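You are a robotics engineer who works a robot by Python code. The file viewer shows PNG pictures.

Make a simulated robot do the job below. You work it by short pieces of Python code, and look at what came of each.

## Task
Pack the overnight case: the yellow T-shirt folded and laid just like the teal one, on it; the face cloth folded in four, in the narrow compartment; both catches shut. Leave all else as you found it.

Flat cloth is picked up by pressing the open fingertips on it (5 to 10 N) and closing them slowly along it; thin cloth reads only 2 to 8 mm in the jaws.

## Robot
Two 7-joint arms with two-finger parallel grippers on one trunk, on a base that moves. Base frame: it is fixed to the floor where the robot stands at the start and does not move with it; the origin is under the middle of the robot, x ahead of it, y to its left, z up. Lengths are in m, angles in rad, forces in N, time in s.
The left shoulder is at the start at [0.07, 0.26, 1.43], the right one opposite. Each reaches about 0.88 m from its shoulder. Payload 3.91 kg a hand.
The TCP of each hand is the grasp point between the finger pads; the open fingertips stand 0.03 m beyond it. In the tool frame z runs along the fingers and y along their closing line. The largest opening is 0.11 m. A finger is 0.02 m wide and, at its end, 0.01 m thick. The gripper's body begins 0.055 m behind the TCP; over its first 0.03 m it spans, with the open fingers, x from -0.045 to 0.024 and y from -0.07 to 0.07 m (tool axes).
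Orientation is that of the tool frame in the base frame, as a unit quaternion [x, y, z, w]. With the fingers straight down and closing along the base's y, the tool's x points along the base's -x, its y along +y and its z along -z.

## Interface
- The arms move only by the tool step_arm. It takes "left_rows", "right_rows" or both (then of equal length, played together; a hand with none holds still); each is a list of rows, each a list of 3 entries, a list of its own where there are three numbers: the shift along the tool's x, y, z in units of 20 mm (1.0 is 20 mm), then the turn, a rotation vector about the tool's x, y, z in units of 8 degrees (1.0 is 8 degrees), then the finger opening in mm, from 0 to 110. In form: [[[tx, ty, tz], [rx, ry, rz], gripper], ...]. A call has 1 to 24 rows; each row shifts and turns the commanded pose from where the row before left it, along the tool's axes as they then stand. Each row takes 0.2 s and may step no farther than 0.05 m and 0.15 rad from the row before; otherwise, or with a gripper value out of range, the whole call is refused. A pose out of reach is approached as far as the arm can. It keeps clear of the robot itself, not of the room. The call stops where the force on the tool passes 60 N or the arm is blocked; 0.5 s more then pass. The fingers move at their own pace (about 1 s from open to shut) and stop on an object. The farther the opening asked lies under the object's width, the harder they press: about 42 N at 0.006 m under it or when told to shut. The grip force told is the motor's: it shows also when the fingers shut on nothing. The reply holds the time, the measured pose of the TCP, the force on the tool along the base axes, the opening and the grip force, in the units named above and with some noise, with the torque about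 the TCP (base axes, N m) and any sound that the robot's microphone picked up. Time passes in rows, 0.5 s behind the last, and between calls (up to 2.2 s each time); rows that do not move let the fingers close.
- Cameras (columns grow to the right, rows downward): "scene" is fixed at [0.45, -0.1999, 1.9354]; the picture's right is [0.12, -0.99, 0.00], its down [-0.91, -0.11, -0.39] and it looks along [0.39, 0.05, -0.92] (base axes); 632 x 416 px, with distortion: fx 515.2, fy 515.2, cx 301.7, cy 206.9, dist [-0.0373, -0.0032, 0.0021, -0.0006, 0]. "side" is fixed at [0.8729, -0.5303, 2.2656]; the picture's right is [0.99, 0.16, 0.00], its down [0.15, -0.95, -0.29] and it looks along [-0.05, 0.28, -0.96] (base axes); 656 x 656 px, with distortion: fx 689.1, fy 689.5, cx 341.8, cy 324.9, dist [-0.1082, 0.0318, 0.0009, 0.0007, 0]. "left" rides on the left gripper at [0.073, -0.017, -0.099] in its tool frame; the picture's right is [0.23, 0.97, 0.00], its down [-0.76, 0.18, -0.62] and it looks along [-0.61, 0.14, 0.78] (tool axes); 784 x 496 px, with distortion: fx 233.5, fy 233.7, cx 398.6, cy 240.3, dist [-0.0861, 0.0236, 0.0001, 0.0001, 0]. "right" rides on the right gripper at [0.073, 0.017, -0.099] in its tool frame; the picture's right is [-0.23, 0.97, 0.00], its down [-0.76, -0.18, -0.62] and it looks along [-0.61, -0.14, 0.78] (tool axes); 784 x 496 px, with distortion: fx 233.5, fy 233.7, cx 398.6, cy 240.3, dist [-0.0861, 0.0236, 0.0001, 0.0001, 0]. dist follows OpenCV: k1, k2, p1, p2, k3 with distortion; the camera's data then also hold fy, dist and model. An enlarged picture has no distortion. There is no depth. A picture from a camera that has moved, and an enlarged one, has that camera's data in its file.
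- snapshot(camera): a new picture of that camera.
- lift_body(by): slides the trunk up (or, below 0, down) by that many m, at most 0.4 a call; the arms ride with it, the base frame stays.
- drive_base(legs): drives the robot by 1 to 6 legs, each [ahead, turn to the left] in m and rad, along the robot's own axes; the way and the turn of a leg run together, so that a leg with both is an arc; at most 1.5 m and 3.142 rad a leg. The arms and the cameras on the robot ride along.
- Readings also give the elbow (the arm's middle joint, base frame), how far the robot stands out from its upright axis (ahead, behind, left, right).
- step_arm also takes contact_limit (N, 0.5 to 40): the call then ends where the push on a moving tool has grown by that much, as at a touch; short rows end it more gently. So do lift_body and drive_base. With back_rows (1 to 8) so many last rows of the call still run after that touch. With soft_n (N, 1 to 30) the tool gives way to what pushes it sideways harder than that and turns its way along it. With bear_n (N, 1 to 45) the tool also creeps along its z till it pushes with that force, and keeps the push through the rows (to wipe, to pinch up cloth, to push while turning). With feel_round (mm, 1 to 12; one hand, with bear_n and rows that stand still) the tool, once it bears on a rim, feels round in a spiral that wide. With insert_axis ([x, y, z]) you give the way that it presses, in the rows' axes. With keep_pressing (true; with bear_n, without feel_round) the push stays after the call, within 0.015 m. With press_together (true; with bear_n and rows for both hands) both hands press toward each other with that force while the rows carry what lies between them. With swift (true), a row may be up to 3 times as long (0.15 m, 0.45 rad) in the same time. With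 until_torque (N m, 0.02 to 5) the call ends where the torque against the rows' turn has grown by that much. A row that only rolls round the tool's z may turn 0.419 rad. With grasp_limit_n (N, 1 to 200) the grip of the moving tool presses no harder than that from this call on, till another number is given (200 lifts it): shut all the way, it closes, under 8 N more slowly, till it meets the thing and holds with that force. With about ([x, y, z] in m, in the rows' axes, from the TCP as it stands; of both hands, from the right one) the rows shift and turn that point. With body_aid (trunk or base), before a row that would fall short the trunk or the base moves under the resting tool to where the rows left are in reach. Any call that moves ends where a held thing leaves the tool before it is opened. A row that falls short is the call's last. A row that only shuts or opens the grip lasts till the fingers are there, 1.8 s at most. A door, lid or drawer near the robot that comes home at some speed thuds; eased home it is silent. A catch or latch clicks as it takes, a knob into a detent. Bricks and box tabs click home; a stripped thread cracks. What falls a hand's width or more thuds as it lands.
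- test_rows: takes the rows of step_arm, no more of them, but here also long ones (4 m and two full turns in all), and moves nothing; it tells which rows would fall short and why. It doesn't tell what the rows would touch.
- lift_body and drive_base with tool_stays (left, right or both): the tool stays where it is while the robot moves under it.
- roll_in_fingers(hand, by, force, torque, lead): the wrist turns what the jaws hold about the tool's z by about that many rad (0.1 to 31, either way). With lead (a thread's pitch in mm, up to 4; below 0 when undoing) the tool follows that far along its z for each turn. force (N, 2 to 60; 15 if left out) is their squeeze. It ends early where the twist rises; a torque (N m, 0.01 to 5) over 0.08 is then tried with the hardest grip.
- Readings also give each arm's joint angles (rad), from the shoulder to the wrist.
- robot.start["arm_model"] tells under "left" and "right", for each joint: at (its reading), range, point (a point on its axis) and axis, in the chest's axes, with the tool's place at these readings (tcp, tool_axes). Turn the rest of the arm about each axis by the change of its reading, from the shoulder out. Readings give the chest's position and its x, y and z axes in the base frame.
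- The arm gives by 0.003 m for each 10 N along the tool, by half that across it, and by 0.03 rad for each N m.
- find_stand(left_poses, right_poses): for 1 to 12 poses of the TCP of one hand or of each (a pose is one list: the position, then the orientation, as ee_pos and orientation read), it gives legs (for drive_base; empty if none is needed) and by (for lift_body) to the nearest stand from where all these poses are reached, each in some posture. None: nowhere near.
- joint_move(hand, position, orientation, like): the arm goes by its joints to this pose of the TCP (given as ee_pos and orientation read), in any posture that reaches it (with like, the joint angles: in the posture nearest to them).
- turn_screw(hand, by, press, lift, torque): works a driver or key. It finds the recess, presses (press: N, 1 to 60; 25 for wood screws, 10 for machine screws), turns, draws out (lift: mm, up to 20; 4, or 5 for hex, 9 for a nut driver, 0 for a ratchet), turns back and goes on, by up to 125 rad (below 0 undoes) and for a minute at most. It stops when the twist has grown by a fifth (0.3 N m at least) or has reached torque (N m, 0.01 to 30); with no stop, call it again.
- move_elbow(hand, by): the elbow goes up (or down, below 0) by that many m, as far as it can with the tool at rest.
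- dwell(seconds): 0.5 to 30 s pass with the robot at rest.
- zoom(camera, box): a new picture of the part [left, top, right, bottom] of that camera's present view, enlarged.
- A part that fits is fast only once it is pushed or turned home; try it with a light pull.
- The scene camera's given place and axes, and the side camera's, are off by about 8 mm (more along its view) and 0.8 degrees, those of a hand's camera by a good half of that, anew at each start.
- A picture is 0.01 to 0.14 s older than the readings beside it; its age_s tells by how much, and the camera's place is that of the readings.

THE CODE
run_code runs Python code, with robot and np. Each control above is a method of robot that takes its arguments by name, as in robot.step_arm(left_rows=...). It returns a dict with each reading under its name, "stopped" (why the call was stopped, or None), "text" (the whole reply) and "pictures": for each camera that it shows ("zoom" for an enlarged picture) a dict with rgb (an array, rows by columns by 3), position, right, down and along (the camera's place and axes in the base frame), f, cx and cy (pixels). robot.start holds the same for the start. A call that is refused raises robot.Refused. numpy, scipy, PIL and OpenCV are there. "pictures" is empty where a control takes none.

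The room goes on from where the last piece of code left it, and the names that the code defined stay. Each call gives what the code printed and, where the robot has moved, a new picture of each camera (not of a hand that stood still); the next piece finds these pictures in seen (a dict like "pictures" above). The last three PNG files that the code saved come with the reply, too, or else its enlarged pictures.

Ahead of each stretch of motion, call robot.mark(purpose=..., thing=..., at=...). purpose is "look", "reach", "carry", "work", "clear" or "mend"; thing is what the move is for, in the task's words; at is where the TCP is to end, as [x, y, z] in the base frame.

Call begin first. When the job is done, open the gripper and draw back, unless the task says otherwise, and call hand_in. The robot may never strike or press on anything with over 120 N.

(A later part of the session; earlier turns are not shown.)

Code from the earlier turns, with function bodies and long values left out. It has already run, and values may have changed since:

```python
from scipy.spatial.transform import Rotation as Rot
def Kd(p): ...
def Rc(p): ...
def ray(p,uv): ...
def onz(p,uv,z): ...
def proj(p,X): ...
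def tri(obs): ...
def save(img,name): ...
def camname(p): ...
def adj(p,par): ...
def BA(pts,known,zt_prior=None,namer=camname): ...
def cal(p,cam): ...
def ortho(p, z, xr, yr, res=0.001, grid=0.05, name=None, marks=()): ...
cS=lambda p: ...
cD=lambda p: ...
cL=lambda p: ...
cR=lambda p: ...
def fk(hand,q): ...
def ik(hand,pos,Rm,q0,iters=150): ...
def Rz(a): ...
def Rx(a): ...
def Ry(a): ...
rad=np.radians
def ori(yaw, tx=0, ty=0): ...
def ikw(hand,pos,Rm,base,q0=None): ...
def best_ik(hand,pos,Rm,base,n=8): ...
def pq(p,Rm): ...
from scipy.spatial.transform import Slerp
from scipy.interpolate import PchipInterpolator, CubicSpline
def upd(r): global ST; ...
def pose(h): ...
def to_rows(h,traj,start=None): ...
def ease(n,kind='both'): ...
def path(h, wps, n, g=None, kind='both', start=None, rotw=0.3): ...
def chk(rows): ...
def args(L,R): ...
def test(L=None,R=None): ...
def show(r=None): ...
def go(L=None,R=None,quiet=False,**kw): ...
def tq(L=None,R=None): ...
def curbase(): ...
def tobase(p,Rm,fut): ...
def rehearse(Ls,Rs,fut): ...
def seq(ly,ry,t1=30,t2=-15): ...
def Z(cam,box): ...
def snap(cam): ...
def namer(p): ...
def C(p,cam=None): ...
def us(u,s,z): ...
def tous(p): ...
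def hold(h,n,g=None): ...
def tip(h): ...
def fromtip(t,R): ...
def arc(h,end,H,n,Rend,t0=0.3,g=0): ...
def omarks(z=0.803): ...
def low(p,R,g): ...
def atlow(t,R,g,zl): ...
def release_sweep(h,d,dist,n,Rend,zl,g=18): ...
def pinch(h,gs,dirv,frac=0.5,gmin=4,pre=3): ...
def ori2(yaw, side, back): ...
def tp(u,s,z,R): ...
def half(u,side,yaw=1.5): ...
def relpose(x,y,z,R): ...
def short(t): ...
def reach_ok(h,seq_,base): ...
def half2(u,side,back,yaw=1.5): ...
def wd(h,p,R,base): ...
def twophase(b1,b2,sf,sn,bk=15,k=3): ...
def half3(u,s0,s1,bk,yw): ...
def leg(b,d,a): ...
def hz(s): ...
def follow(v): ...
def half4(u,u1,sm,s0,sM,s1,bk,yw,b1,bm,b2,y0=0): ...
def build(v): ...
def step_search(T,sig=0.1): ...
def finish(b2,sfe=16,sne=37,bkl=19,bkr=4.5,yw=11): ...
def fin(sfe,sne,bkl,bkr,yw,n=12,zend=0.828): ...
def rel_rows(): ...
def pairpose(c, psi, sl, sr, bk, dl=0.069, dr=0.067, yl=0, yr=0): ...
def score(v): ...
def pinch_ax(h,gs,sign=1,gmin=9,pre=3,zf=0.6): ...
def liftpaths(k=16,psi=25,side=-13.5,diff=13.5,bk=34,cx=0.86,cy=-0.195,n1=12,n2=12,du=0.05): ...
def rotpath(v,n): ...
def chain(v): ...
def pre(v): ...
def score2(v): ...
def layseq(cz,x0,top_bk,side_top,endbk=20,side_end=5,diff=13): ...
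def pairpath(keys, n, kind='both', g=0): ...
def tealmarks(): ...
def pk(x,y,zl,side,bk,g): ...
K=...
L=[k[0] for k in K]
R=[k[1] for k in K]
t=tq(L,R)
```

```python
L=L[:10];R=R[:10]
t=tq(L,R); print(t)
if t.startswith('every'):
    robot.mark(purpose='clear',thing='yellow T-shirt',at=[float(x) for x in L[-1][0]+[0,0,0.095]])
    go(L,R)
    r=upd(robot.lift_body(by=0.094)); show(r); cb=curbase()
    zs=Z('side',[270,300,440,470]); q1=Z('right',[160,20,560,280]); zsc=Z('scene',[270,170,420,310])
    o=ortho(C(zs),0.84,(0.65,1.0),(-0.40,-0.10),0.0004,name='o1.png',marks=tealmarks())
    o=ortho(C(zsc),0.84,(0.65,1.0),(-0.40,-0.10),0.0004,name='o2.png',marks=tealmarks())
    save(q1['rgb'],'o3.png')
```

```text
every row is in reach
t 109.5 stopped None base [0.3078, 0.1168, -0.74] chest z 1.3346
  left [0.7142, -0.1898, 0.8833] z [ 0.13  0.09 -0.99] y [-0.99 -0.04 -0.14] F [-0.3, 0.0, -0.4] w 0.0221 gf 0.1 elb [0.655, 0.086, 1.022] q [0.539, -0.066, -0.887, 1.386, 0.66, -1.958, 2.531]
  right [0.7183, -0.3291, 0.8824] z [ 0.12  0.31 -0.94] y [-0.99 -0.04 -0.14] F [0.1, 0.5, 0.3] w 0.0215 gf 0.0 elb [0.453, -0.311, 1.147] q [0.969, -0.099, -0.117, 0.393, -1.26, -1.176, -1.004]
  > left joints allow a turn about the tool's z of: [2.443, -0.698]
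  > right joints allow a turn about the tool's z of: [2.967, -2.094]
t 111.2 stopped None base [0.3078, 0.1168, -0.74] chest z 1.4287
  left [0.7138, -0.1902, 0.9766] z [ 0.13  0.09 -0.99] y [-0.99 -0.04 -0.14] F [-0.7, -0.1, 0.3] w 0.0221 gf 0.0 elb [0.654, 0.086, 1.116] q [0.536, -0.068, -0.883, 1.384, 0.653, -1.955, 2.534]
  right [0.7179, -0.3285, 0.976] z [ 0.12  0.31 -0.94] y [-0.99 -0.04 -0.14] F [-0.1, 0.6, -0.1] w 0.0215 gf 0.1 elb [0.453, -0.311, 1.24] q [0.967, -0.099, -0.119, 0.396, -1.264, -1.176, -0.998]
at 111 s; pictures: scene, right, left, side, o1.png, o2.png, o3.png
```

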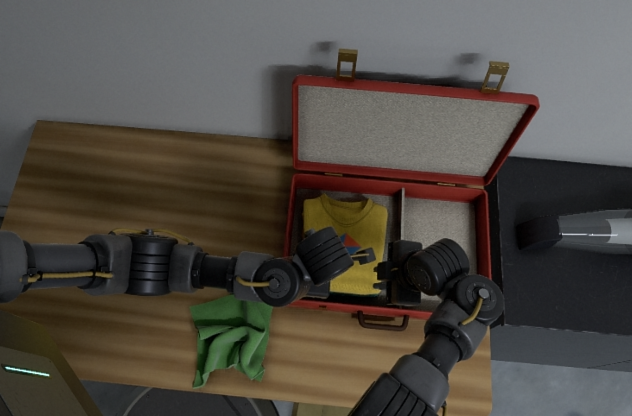

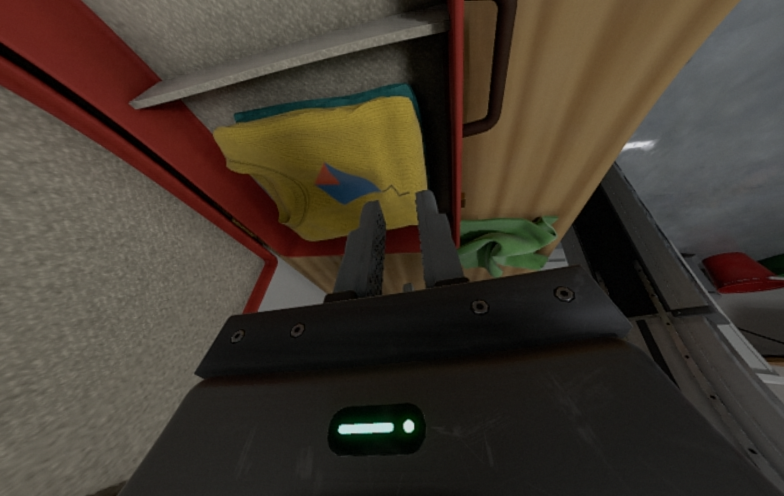

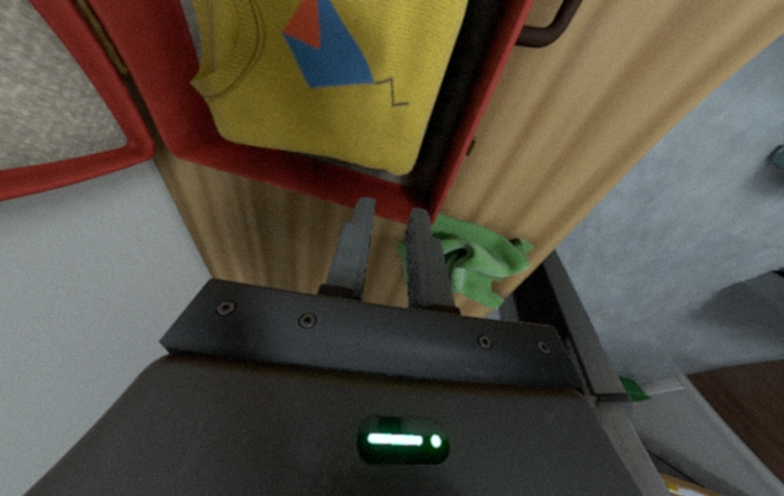

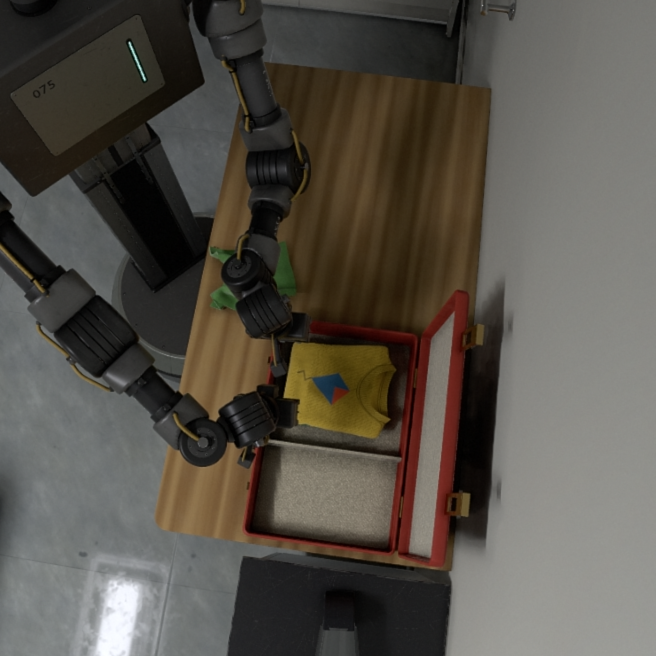

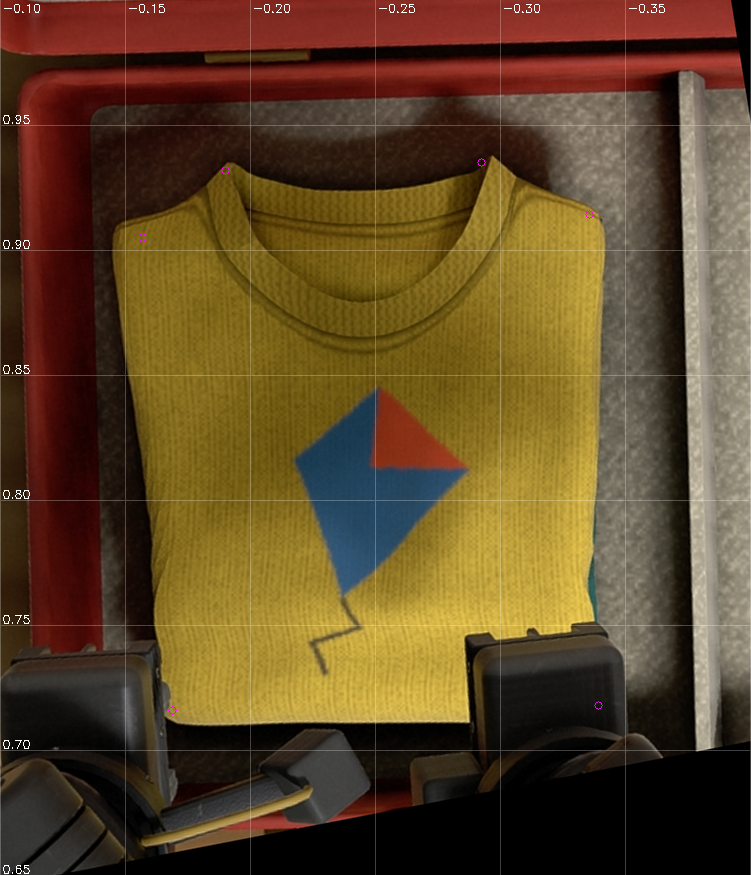

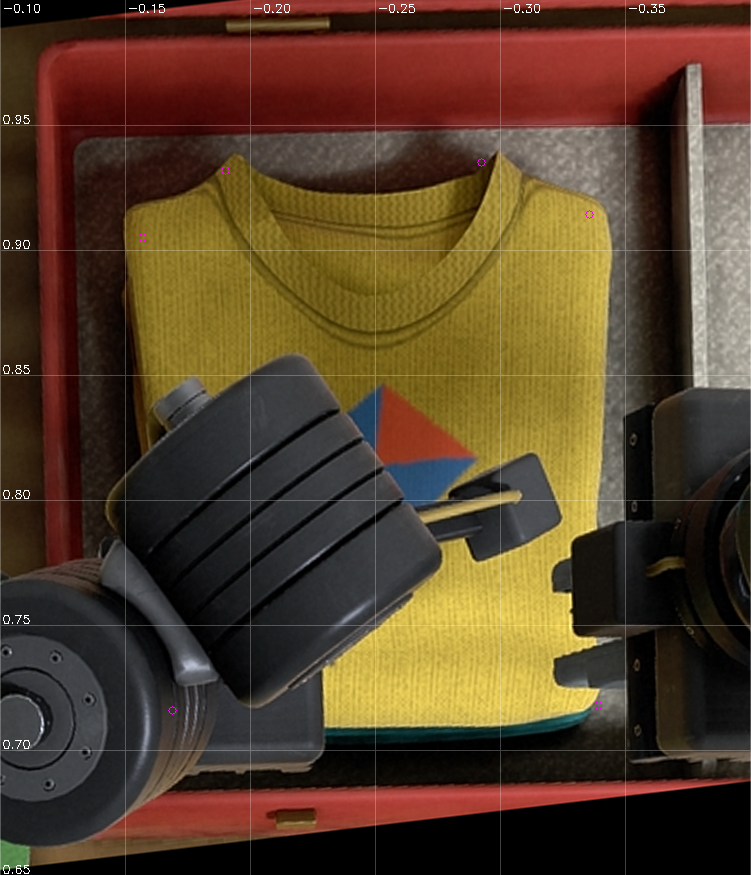

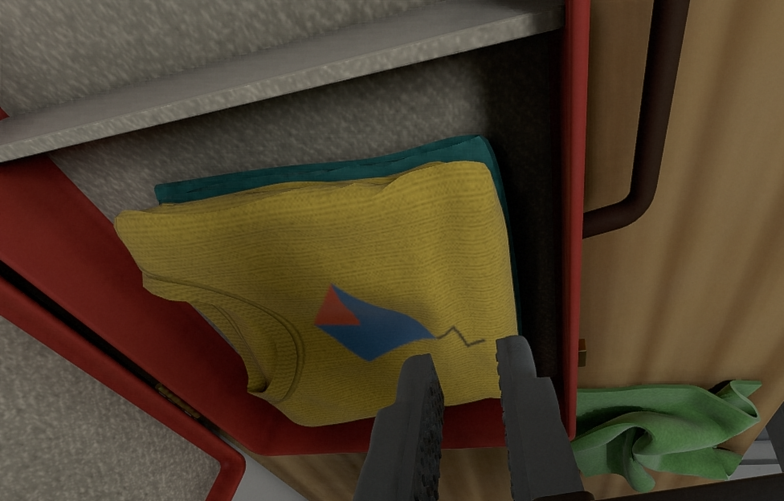

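```python
cb=curbase()
def oriC(yaw,side,fw):
    # closing along the base's x when yaw=90; side>0: fingers lean to +y; fw>0: fingers lean to +x
    return ori2(yaw,side,-fw)
print(oriC(90,10,20)[:,2])
c1=np.array([0.646,0.074]); n1=np.array([-0.92,-0.39]); e1=np.array([0.39,-0.92])
c2=np.array([0.678,-0.109]); n2=np.array([-0.995,0.1]); e2=np.array([0.1,0.995])
gL=c1+e1*0.016+n1*0.013; gR=c2+e2*0.016+n2*0.013
def T(xy,z,R): return (fromtip((xy[0],xy[1],z),R),R)
def clothseq(b,yc=0.06,sl=-10):
    A=[T(gL,0.90,oriC(105,sl,15)),T(gL,0.803,oriC(113,sl,-3)),T(gL+[-0.015,0.02],0.90,oriC(100,-8,15)),T((0.60,yc+0.10),1.07,oriC(90,-3,40)),T((0.57,yc+0.108),1.02,oriC(90,-3,30)),T((0.70,yc+0.108),0.92,oriC(90,0,10)),T((0.78,yc+0.108),0.84,oriC(90,0,0)),T((0.69,yc+0.108),0.89,oriC(90,0,10)),T((0.59,yc+0.108),0.82,oriC(90,0,30)),T((0.54,yc+0.108),0.815,oriC(90,0,5))]
    B=[T(gR,0.90,oriC(86,0,15)),T(gR,0.803,oriC(84,0,-3)),T(gR+[-0.03,0.02],0.90,oriC(87,0,15)),T((0.60,yc-0.10),1.07,oriC(90,3,40)),T((0.57,yc-0.108),1.02,oriC(90,3,30)),T((0.70,yc-0.108),0.92,oriC(90,0,10)),T((0.78,yc-0.108),0.84,oriC(90,0,0)),T((0.69,yc-0.108),0.89,oriC(90,0,10)),T((0.59,yc-0.108),0.82,oriC(90,0,30)),T((0.54,yc-0.108),0.815,oriC(90,0,5))]
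    return [a+(b,) for a in A],[a+(b,) for a in B]
for d,h in ((0,-5),(0,-12),(0,-20),(-0.05,-12),(-0.08,-8),(-0.1,-15)):
    b=leg(cb,d,rad(h)-cb[2])
    print(d,h,np.round(b,3),short(rehearse(*clothseq(b),cb)))
```

```text
[ 0.3368  0.1736 -0.9254]
0 -5 [ 0.308  0.117 -0.087  1.429] l:4, 5, 6, 7 joint 3, 5, 7 at its end  | r:4, 5, 6 joint 3, 5 at its end 
0 -12 [ 0.308  0.117 -0.209  1.429] l:4, 5, 6, 9 joint 5, 7 at its end  | r:4, 5 joint 3, 5 at its end 
0 -20 [ 0.308  0.117 -0.349  1.429] l:4, 5, 6, 9 joint 5, 7 at its end  | r:4, 5 joint 2, 5 at its end 
-0.05 -12 [ 0.264  0.139 -0.209  1.429] l:4, 5, 6 joint 6, 7 at its end  | r:4, 5 joint 3, 5 at its end 
-0.08 -8 [ 0.236  0.15  -0.14   1.429] l:2, 4, 5, 7 meet the robot's body | r:4, 5 joint 3, 5 at its end 
-0.1 -15 [ 0.221  0.164 -0.262  1.429] l:2, 4, 5, 7 meet the robot's body
at 111 s; pictures: scene, side
```

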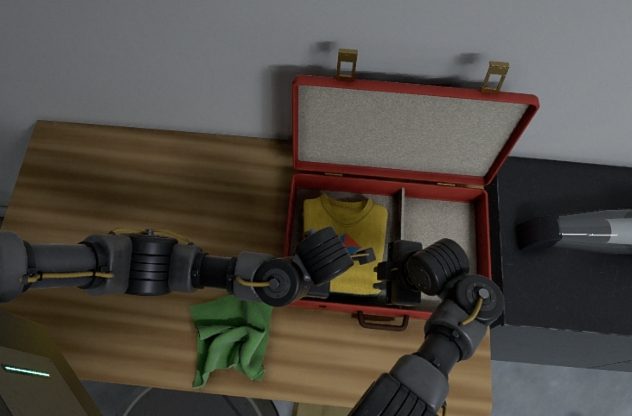

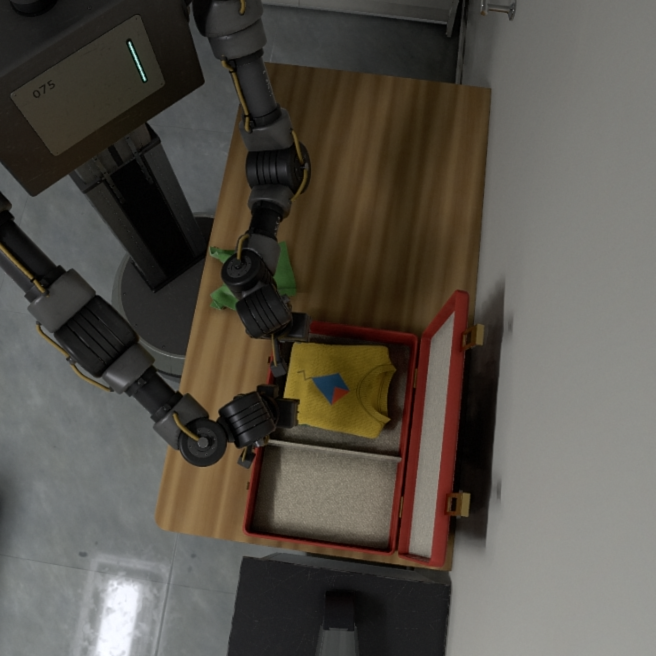

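```python
def seqA(b,x0,yc,fw,yaw1=108):
    S=lambda sg,g0,y0,sl,y1:[T(g0,0.89,oriC(y0,sl,12)),T(g0,0.803,oriC(y1,sl,-3)),T(g0+[0.0,0.02],0.90,oriC(y0,sl*0.6,15)),T((x0+0.02,yc+sg*0.10),1.06,oriC(90,-sg*3,fw)),T((x0,yc+sg*0.108),1.01,oriC(90,-sg*3,fw-5)),T((x0+0.11,yc+sg*0.108),0.92,oriC(90,0,15)),T((x0+0.19,yc+sg*0.108),0.85,oriC(90,0,10)),T((x0+0.11,yc+sg*0.108),0.89,oriC(90,0,15)),T((x0+0.02,yc+sg*0.108),0.82,oriC(90,0,30)),T((x0-0.03,yc+sg*0.108),0.815,oriC(90,0,5))]
    return [a+(b,) for a in S(1,gL,100,-10,yaw1)],[a+(b,) for a in S(-1,gR,86,0,84)]
def seqB(b,x0,yc,fw,yaw1=108):
    S=lambda sg,g0,y0,sl,y1:[T(g0,0.89,oriC(y0,sl,12)),T(g0,0.803,oriC(y1,sl,-3)),T(g0+[0.0,0.03],0.90,oriC(y0,sl*0.6,15)),T((x0,yc+sg*0.10),1.06,oriC(90,-sg*3,fw)),T((x0,yc+sg*0.108),1.01,oriC(90,-sg*3,fw)),T((x0-0.11,yc+sg*0.108),0.92,oriC(90,0,25)),T((x0-0.19,yc+sg*0.108),0.85,oriC(90,0,15)),T((x0-0.11,yc+sg*0.108),0.89,oriC(90,0,5)),T((x0-0.02,yc+sg*0.108),0.82,oriC(90,0,-15)),T((x0+0.03,yc+sg*0.108),0.815,oriC(90,0,0))]
    return [a+(b,) for a in S(1,gL,100,-10,yaw1)],[a+(b,) for a in S(-1,gR,86,0,84)]
for h in (-3,-10,-17):
  b=leg(cb,0,rad(h)-cb[2])
  for x0,yc,fw in ((0.70,0.06,30),(0.74,0.08,35)):
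    print('A',h,x0,yc,short(rehearse(*seqA(b,x0,yc,fw),cb)))
  for x0,yc,fw in ((0.82,0.06,35),(0.86,0.08,35)):
    print('B',h,x0,yc,short(rehearse(*seqB(b,x0,yc,fw),cb)))
```

```text
A -3 0.7 0.06 OK
A -3 0.74 0.08 OK
B -3 0.82 0.06 l:9, 10 meet the robot's body
B -3 0.86 0.08 r:9, 10 joint 3 at its end 
A -10 0.7 0.06 OK
A -10 0.74 0.08 r:7 joint 3 at its end 
B -10 0.82 0.06 r:9 joint 3 at its end 
B -10 0.86 0.08 r:9, 10 joint 3 at its end 
A -17 0.7 0.06 OK
A -17 0.74 0.08 r:7 meet the robot's body
B -17 0.82 0.06 r:9, 10 meet the robot's body
B -17 0.86 0.08 r:9, 10 meet the robot's body
at 111 s; pictures: scene, side
```

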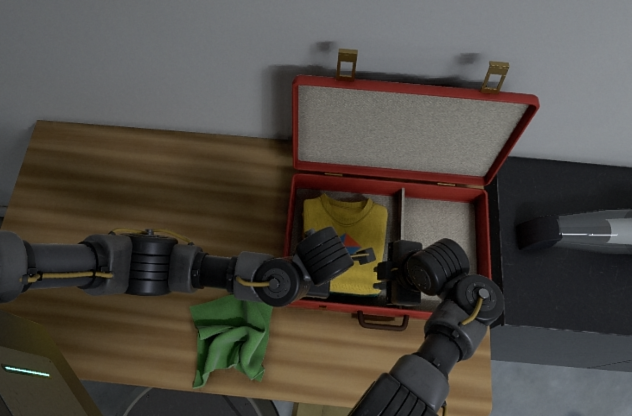

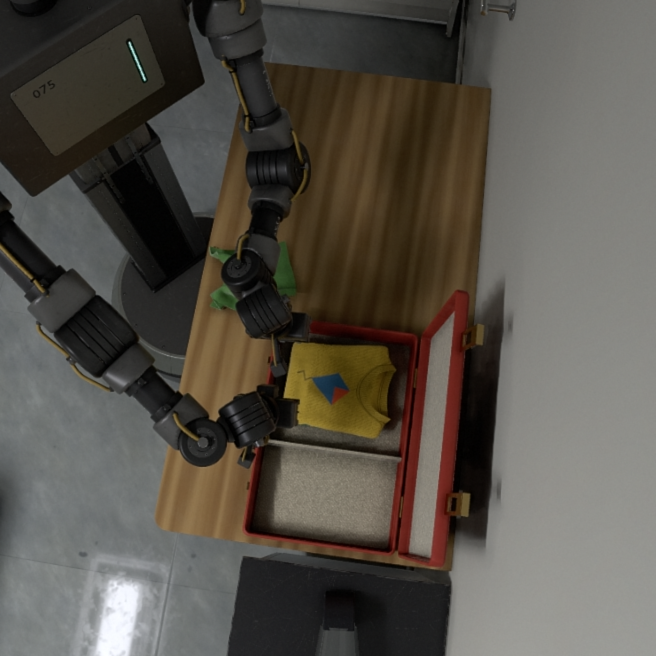

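```python
b=leg(cb,0,rad(-6)-cb[2])
hl=tobase(*T(gL+[0.005,0],0.905,oriC(100,-10,14)),b); hr=tobase(*T(gR+[0.005,0.01],0.905,oriC(86,0,14)),b)
print(hl[0],hr[0])
n=10
L=path('left',[((pose('left')[0]+hl[0])/2+[0,0,0.02],Slerp([0,1],Rot.from_matrix([pose('left')[1],hl[1]]))(0.55).as_matrix()),hl],n,g=34)
R=path('right',[((pose('right')[0]+hr[0])/2+[0,0,0.02],Slerp([0,1],Rot.from_matrix([pose('right')[1],hr[1]]))(0.5).as_matrix()),hr],n,g=34)
t=tq(L,R); print(t,chk(to_rows('left',L)),chk(to_rows('right',R)))
A,B=seqA(b,0.70,0.08,32)
print(short(rehearse([l[:2] for l in L[1::2]]+A[1:],[l[:2] for l in R[1::2]]+B[1:],cb)))
if t.startswith('every'):
    robot.mark(purpose='reach',thing='face cloth',at=[0.64,0.055,0.93])
    go(L,R)
    r=upd(robot.drive_base(legs=[[0,rad(-6)-cb[2]]])); show(r); cb=curbase()
    AL=snap('left');AR=snap('right')
    o=ortho(C(AL),0.805,(0.52,0.76),(-0.16,0.12),0.0004,name='o1.png',marks=[c1,c2,gL,gR])
    o=ortho(C(AR),0.805,(0.52,0.76),(-0.16,0.12),0.0004,name='o2.png',marks=[c1,c2,gL,gR])
```

```text
[ 0.5382 -0.126   0.9337] [ 0.4773 -0.2543  0.9341]
every row is in reach (np.float64(0.024), np.float64(0.084)) (np.float64(0.031), np.float64(0.108))
OK
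t 114.9 stopped None base [0.3078, 0.1168, -0.74] chest z 1.4291
  left [0.5381, -0.1248, 0.9329] z [ 0.14 -0.26 -0.95] y [-0.87  0.43 -0.25] F [-0.1, 0.0, 0.3] w 0.0341 gf 0.0 elb [0.625, 0.2, 1.066] q [0.278, 0.119, -1.335, 1.85, 0.592, -1.648, 2.588]
  right [0.4777, -0.255, 0.9352] z [ 0.18 -0.16 -0.97] y [-0.74  0.63 -0.24] F [-0.5, 0.5, -0.6] w 0.0335 gf 0.1 elb [0.333, -0.426, 1.259] q [1.105, 0.412, -1.899, 1.991, -1.248, -0.845, 1.517]
  > left joints allow a turn about the tool's z of: [5.061, -0.873]
  > right joints allow a turn about the tool's z of: [1.571, -4.712]
t 117.2 stopped None base [0.3067, 0.1195, -0.112] chest z 1.4291
  left [0.6367, 0.0568, 0.9335] z [ 0.27 -0.13 -0.95] y [-0.96 -0.16 -0.25] F [-0.1, -0.2, -0.3] w 0.0341 gf 0.2 elb [0.516, 0.371, 1.066] q [0.278, 0.117, -1.333, 1.848, 0.592, -1.648, 2.587]
  right [0.664, -0.0835, 0.9344] z [ 0.24 -0.02 -0.97] y [-0.97  0.07 -0.24] F [-0.6, -0.2, -0.5] w 0.0335 gf 0.0 elb [0.647, -0.307, 1.259] q [1.103, 0.414, -1.899, 1.99, -1.246, -0.845, 1.511]
at 117 s; pictures: scene, right, left, side, o1.png, o2.png
```

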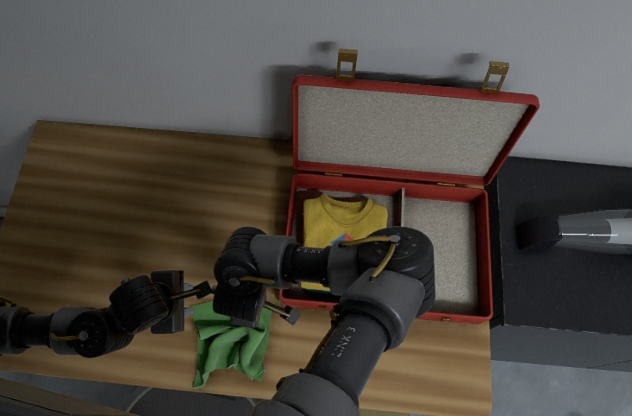

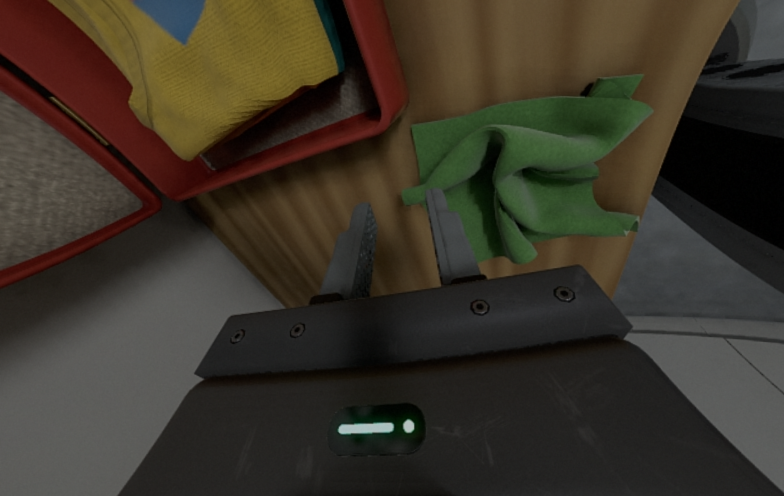

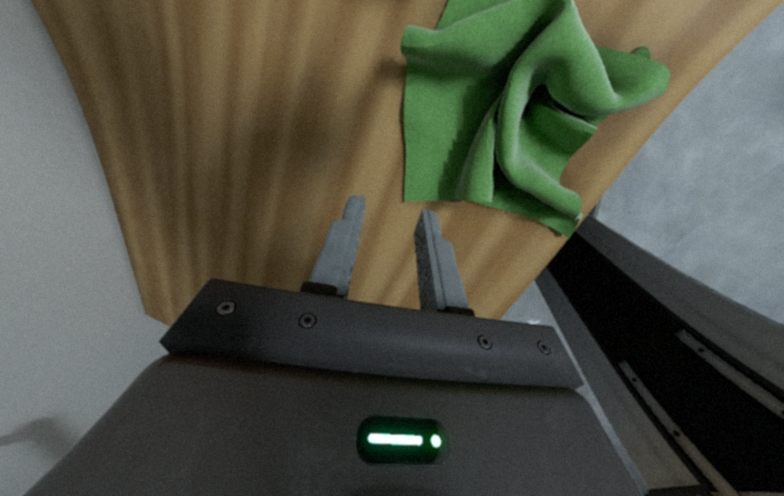

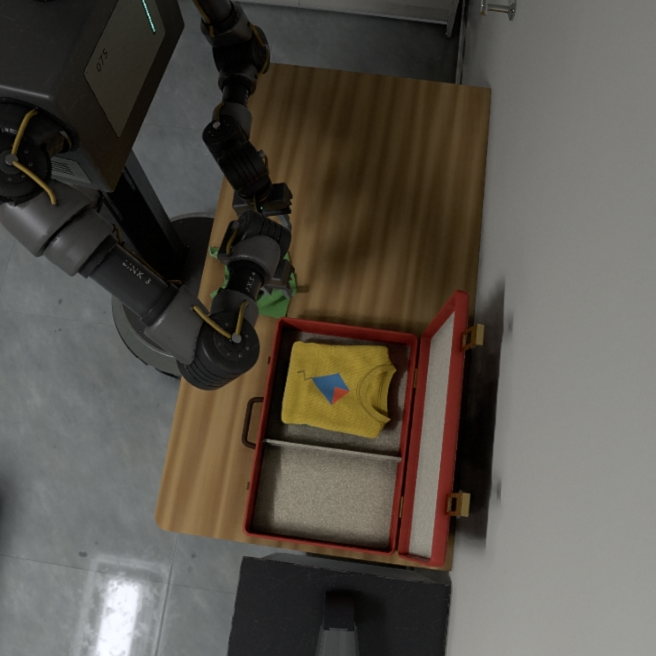

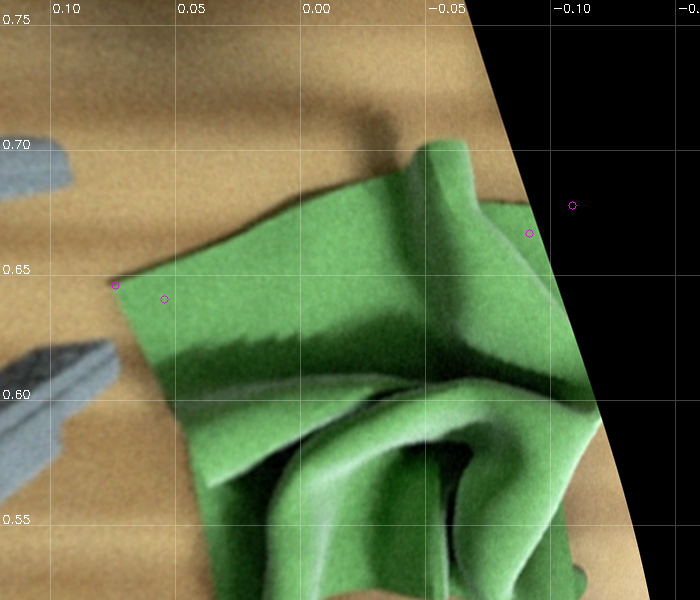

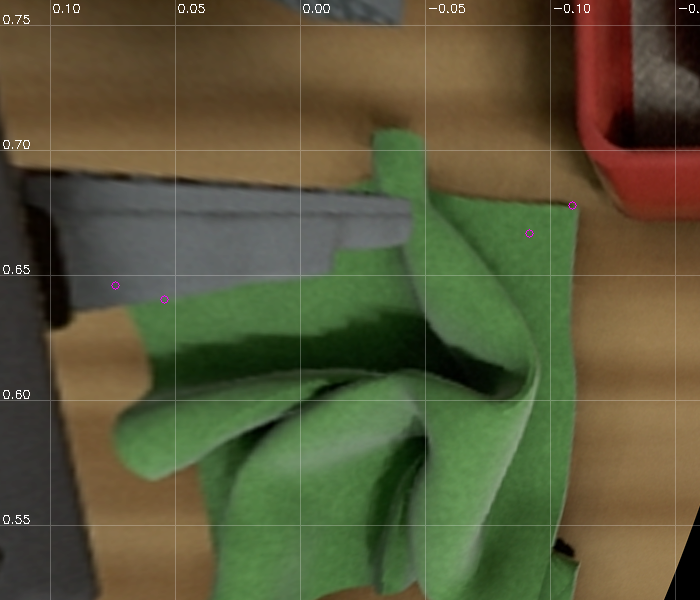

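```python
gL=c1+e1*0.014+n1*0.012; gR=np.array([0.6665,-0.0965])
RL=oriC(111,-9,-4); RR=oriC(87,0,-4)
pl=atlow((gL[0],gL[1],0.81),RL,30,0.8045); pr=atlow((gR[0],gR[1],0.81),RR,30,0.8045)
n=8
L=path('left',[(pl[0]+[0,0,0.04],oriC(109,-9,1)),pl[:2]],n,g=30); R=path('right',[(pr[0]+[0,0,0.05],oriC(87,0,1)),pr[:2]],n,g=30)
t=tq(L,R); print(t,chk(to_rows('left',L)),chk(to_rows('right',R)))
if t.startswith('every'):
    robot.mark(purpose='reach',thing='face cloth',at=[float(x) for x in pl[0]])
    go(L,R)
    b1z=Z('left',[290,100,530,290]); b2z=Z('right',[280,100,520,290])
```

```text
every row is in reach (np.float64(0.016), np.float64(0.065)) (np.float64(0.016), np.float64(0.061))
t 120.6 stopped None base [0.3067, 0.1195, -0.112] chest z 1.4289
  left [0.64, 0.0618, 0.8367] z [-0.01 -0.17 -0.99] y [-0.93 -0.35  0.07] F [-0.6, 0.0, -0.2] w 0.0301 gf 0.1 elb [0.409, 0.299, 1.0561] q [-0.035, -0.138, -0.593, 1.518, -0.016, -1.463, 2.651]
  right [0.6685, -0.0965, 0.8356] z [-0.07  0.   -1.  ] y [-1.    0.06  0.07] F [0.4, 0.6, 1.6] w 0.0305 gf 0.1 elb [0.628, -0.294, 1.219] q [0.977, 0.382, -1.871, 1.503, -1.035, -0.452, 1.016]
  > left joints allow a turn about the tool's z of: [6.283, 0.0]
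  > right joints allow a turn about the tool's z of: [2.269, -4.363]
at 121 s; pictures: scene, right, left, side, 2888_zoom.png, 2889_zoom.png
```

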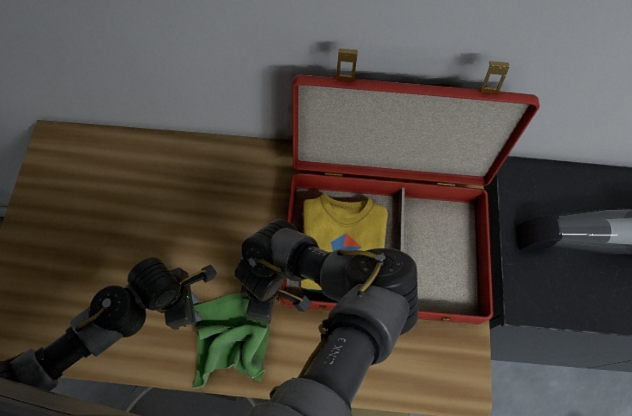

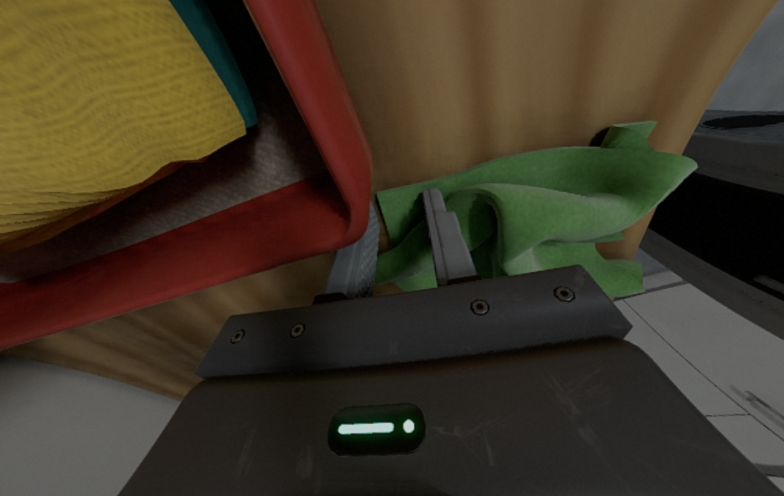

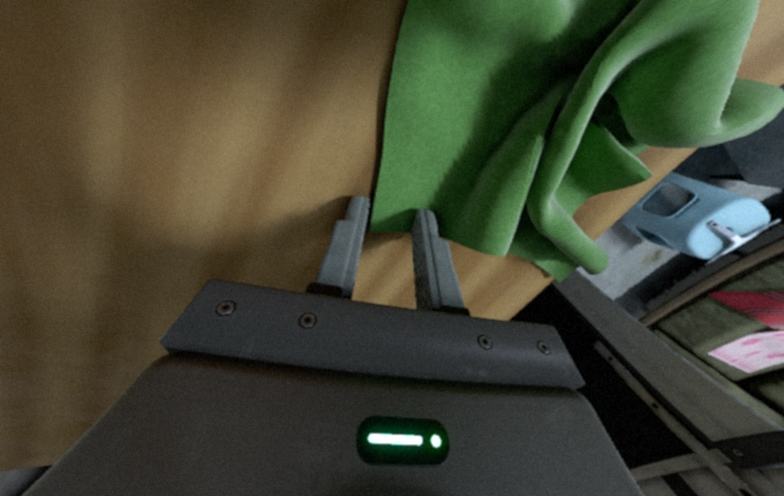

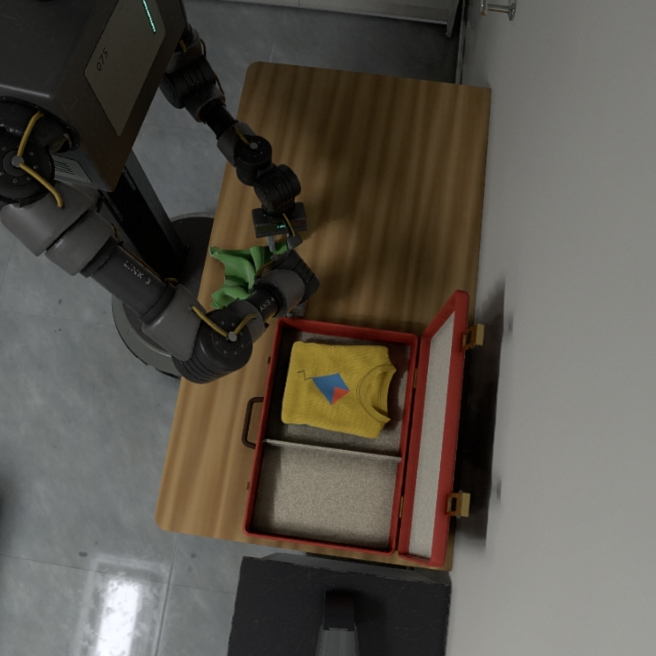

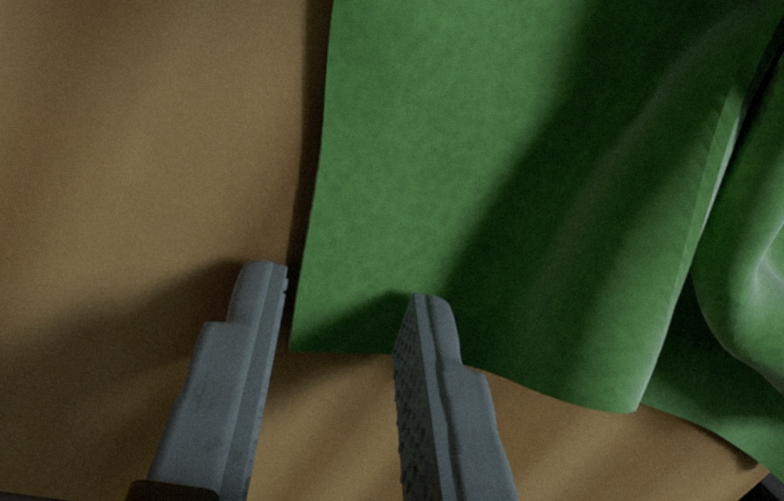

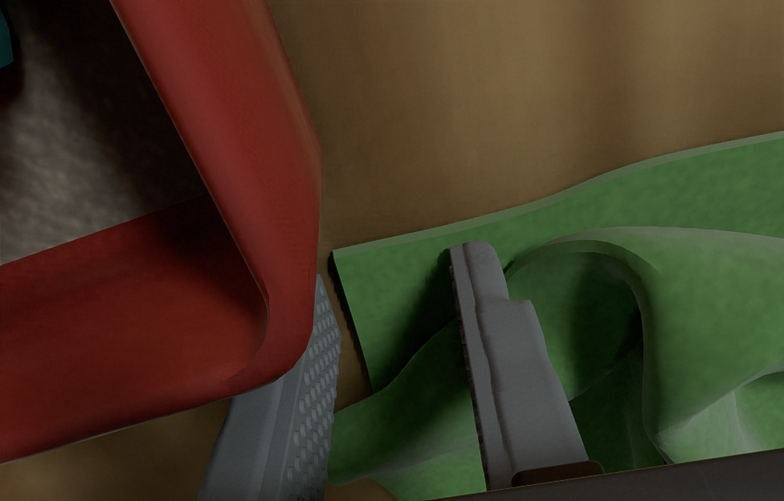

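```python
gs=[26,22,18,14,10,0,0]
robot.mark(purpose='work',thing='face cloth',at=[0.628,0.057,0.833])
go(pinch_ax('left',gs,gmin=5,pre=4,zf=0.5),pinch_ax('right',gs,gmin=5,pre=4,zf=0.5),bear_n=6)
b1z=Z('left',[290,100,530,290]); b2z=Z('right',[280,100,520,290])
```

```text
t 123.8 stopped None base [0.3068, 0.1195, -0.112] chest z 1.4289
  left [0.6289, 0.0561, 0.8334] z [-0.   -0.17 -0.99] y [-0.93 -0.36  0.07] F [1.4, 0.2, 5.1] w 0.0038 gf 32.8 elb [0.405, 0.301, 1.055] q [-0.044, -0.131, -0.635, 1.515, 0.01, -1.443, 2.667]
  right [0.6562, -0.0955, 0.8344] z [-0.08  0.   -1.  ] y [-1.    0.05  0.08] F [0.7, 0.5, 6.1] w 0.0032 gf 42.3 elb [0.624, -0.297, 1.216] q [0.963, 0.393, -1.869, 1.531, -1.037, -0.468, 1.026]
  > left joints allow a turn about the tool's z of: [6.283, 0.0]
  > right joints allow a turn about the tool's z of: [2.269, -4.363]
at 124 s; pictures: scene, right, left, side, 2892_zoom.png, 2893_zoom.png
```

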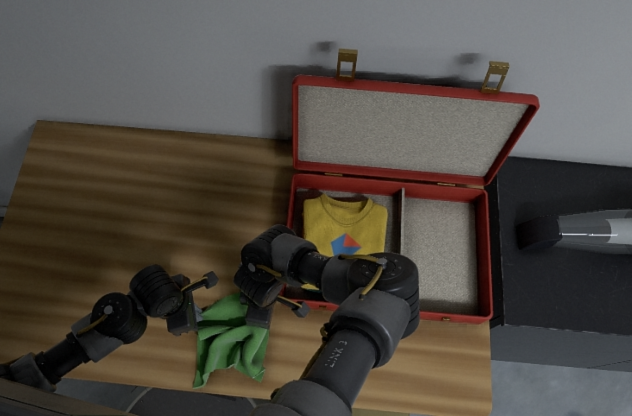

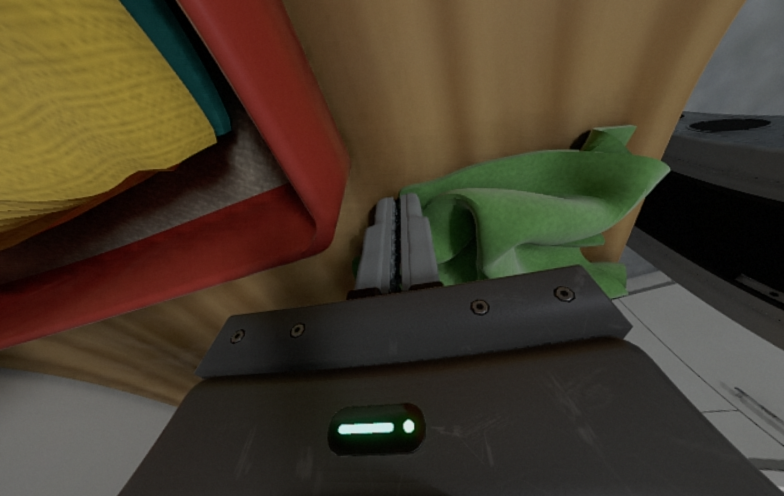

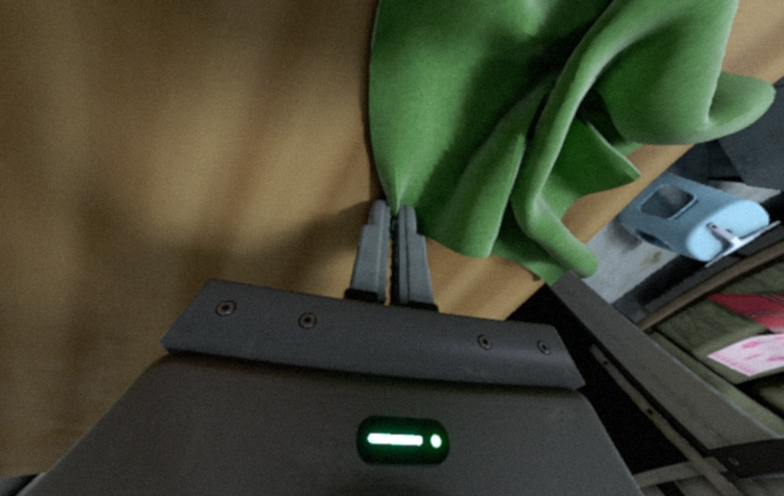

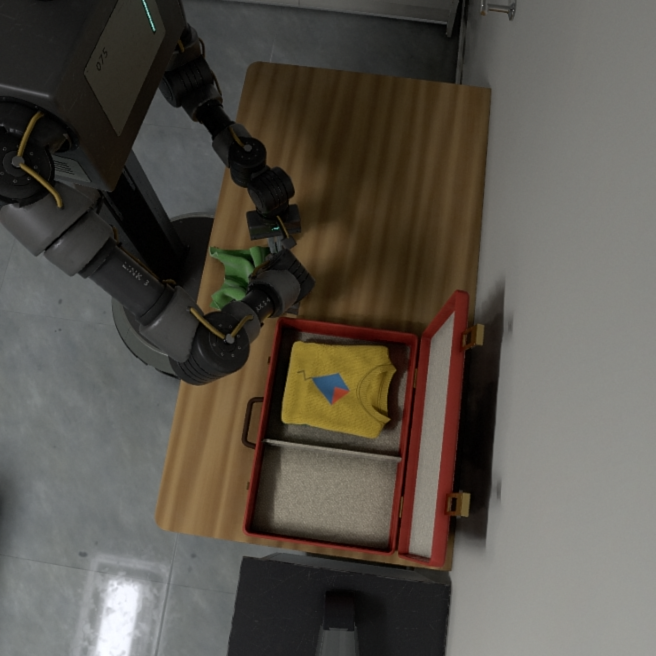

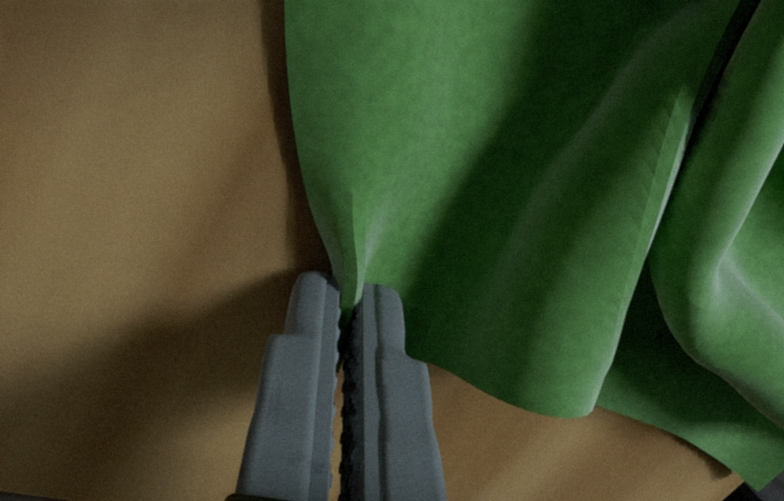

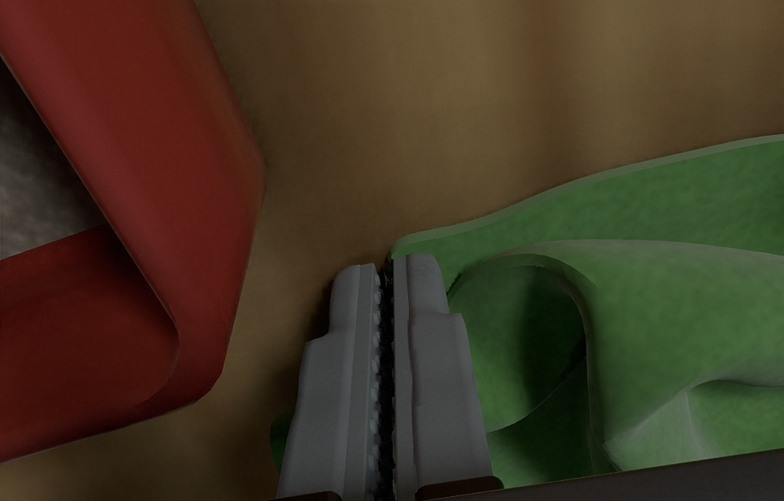

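```python
yc=0.085
n=16
for fw in (32,38):
    L=path('left',[T((0.632,0.075),0.865,oriC(104,-8,8)),T((0.66,0.125),0.965,oriC(95,-5,22)),T((0.71,yc+0.10),1.055,oriC(90,-3,fw))],n,g=0)
    R=path('right',[T((0.652,-0.085),0.865,oriC(88,0,8)),T((0.67,-0.055),0.965,oriC(89,2,22)),T((0.71,yc-0.10),1.055,oriC(90,3,fw))],n,g=0)
    t=tq(L,R); print(t,chk(to_rows('left',L)),chk(to_rows('right',R)))
    if t.startswith('every'): break
if t.startswith('every'):
    robot.mark(purpose='work',thing='face cloth',at=[float(x) for x in L[-1][0]])
    go(L,R)
    zs=Z('side',[220,120,420,320]); zsc=Z('scene',[80,180,300,380])
```

```text
every row is in reach (np.float64(0.024), np.float64(0.063)) (np.float64(0.021), np.float64(0.057))
t 127.5 stopped None base [0.3067, 0.1195, -0.112] chest z 1.4291
  left [0.6952, 0.187, 1.0774] z [ 0.52 -0.05 -0.85] y [-0.85 -0.   -0.52] F [-0.2, 0.0, -0.1] w 0.0038 gf 32.9 elb [0.577, 0.477, 1.109] q [0.431, 0.417, -1.173, 2.377, 0.101, -1.958, 2.78]
  right [0.6925, -0.0166, 1.0795] z [ 0.53  0.05 -0.85] y [-0.85  0.   -0.53] F [-1.9, -0.7, -1.7] w 0.0025 gf 41.9 elb [0.725, -0.115, 1.45] q [1.682, -0.136, -2.323, 2.344, -1.321, -0.873, 2.435]
  > left joints allow a turn about the tool's z of: [2.443, -0.175]
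  > right joints allow a turn about the tool's z of: [0.524, -5.411]
at 128 s; pictures: scene, right, left, side, 2897_zoom.png, 2898_zoom.png
```

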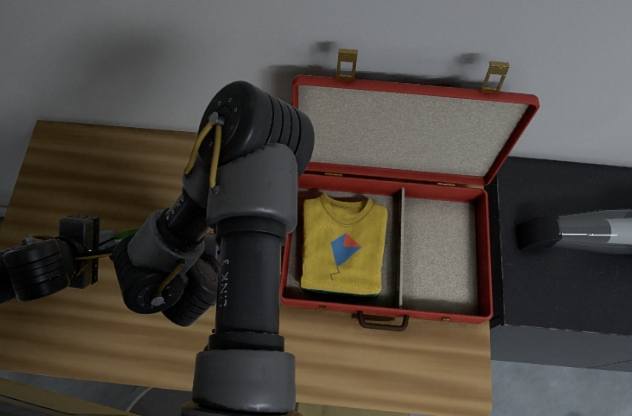

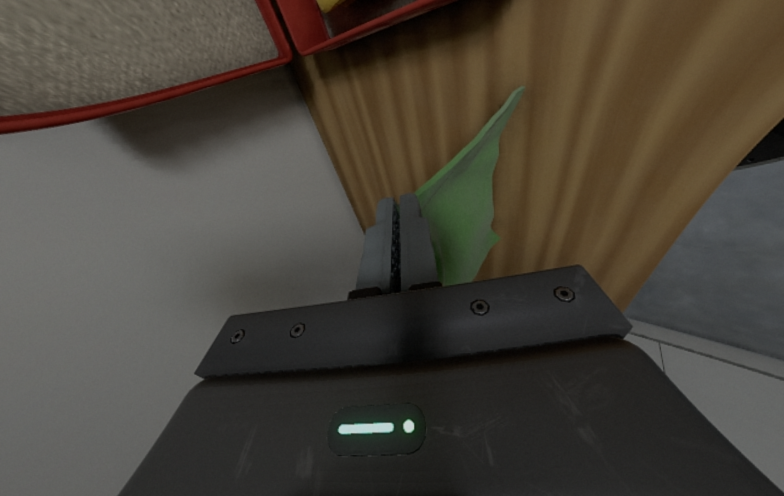

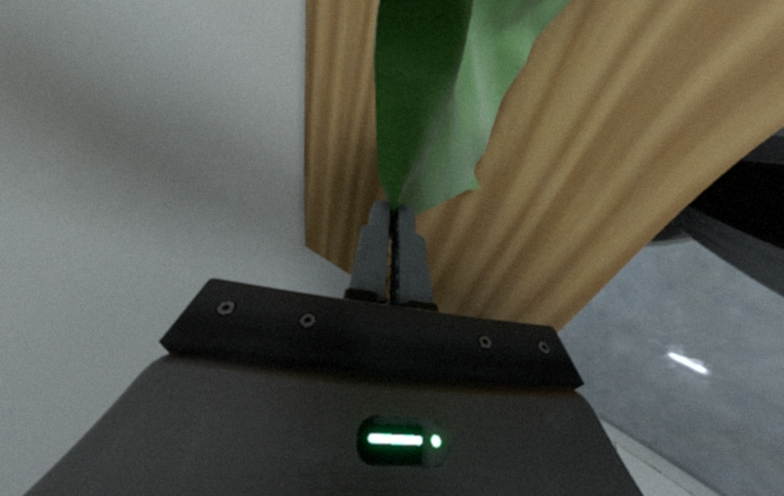

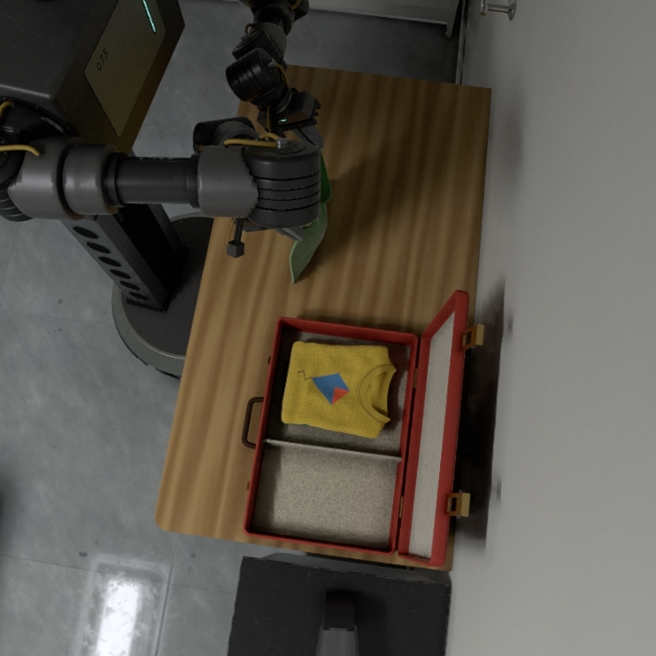

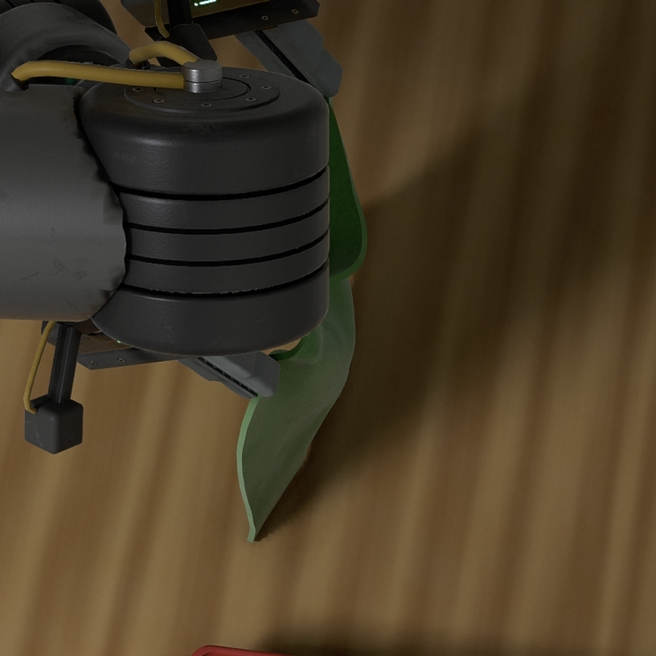

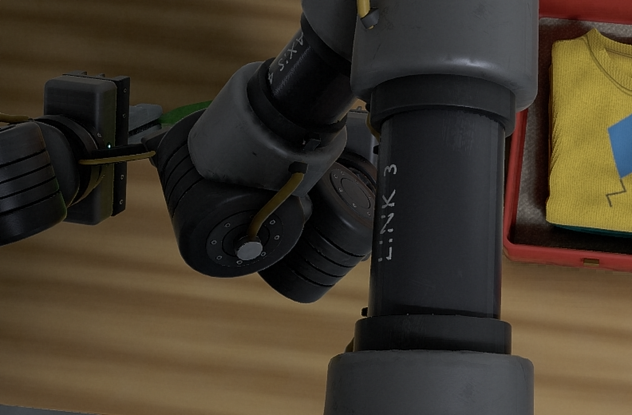

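```python
AR=snap('right'); AL=snap('left')
br=tri([(C(zs),(252,541)),(C(AR),(522,88))]); bl=tri([(C(AL),(478,188)),(C(AR),(501,238))])
print(br,bl,np.linalg.norm(br[0]-bl[0])); print(tip('left'),tip('right'))
q1=Z('right',[360,60,600,300]); q2=Z('left',[330,0,630,240])
```

```text
(array([ 0.6846, -0.0171,  0.7772]), array([0.0012, 0.0012])) (array([0.694 , 0.2214, 0.8103]), array([0.0007, 0.0007])) 0.2409852191392562
[0.7109 0.1856 1.0519] [ 0.7085 -0.0151  1.0541]
at 130 s; pictures: 2902_zoom.png, 2903_zoom.png
```

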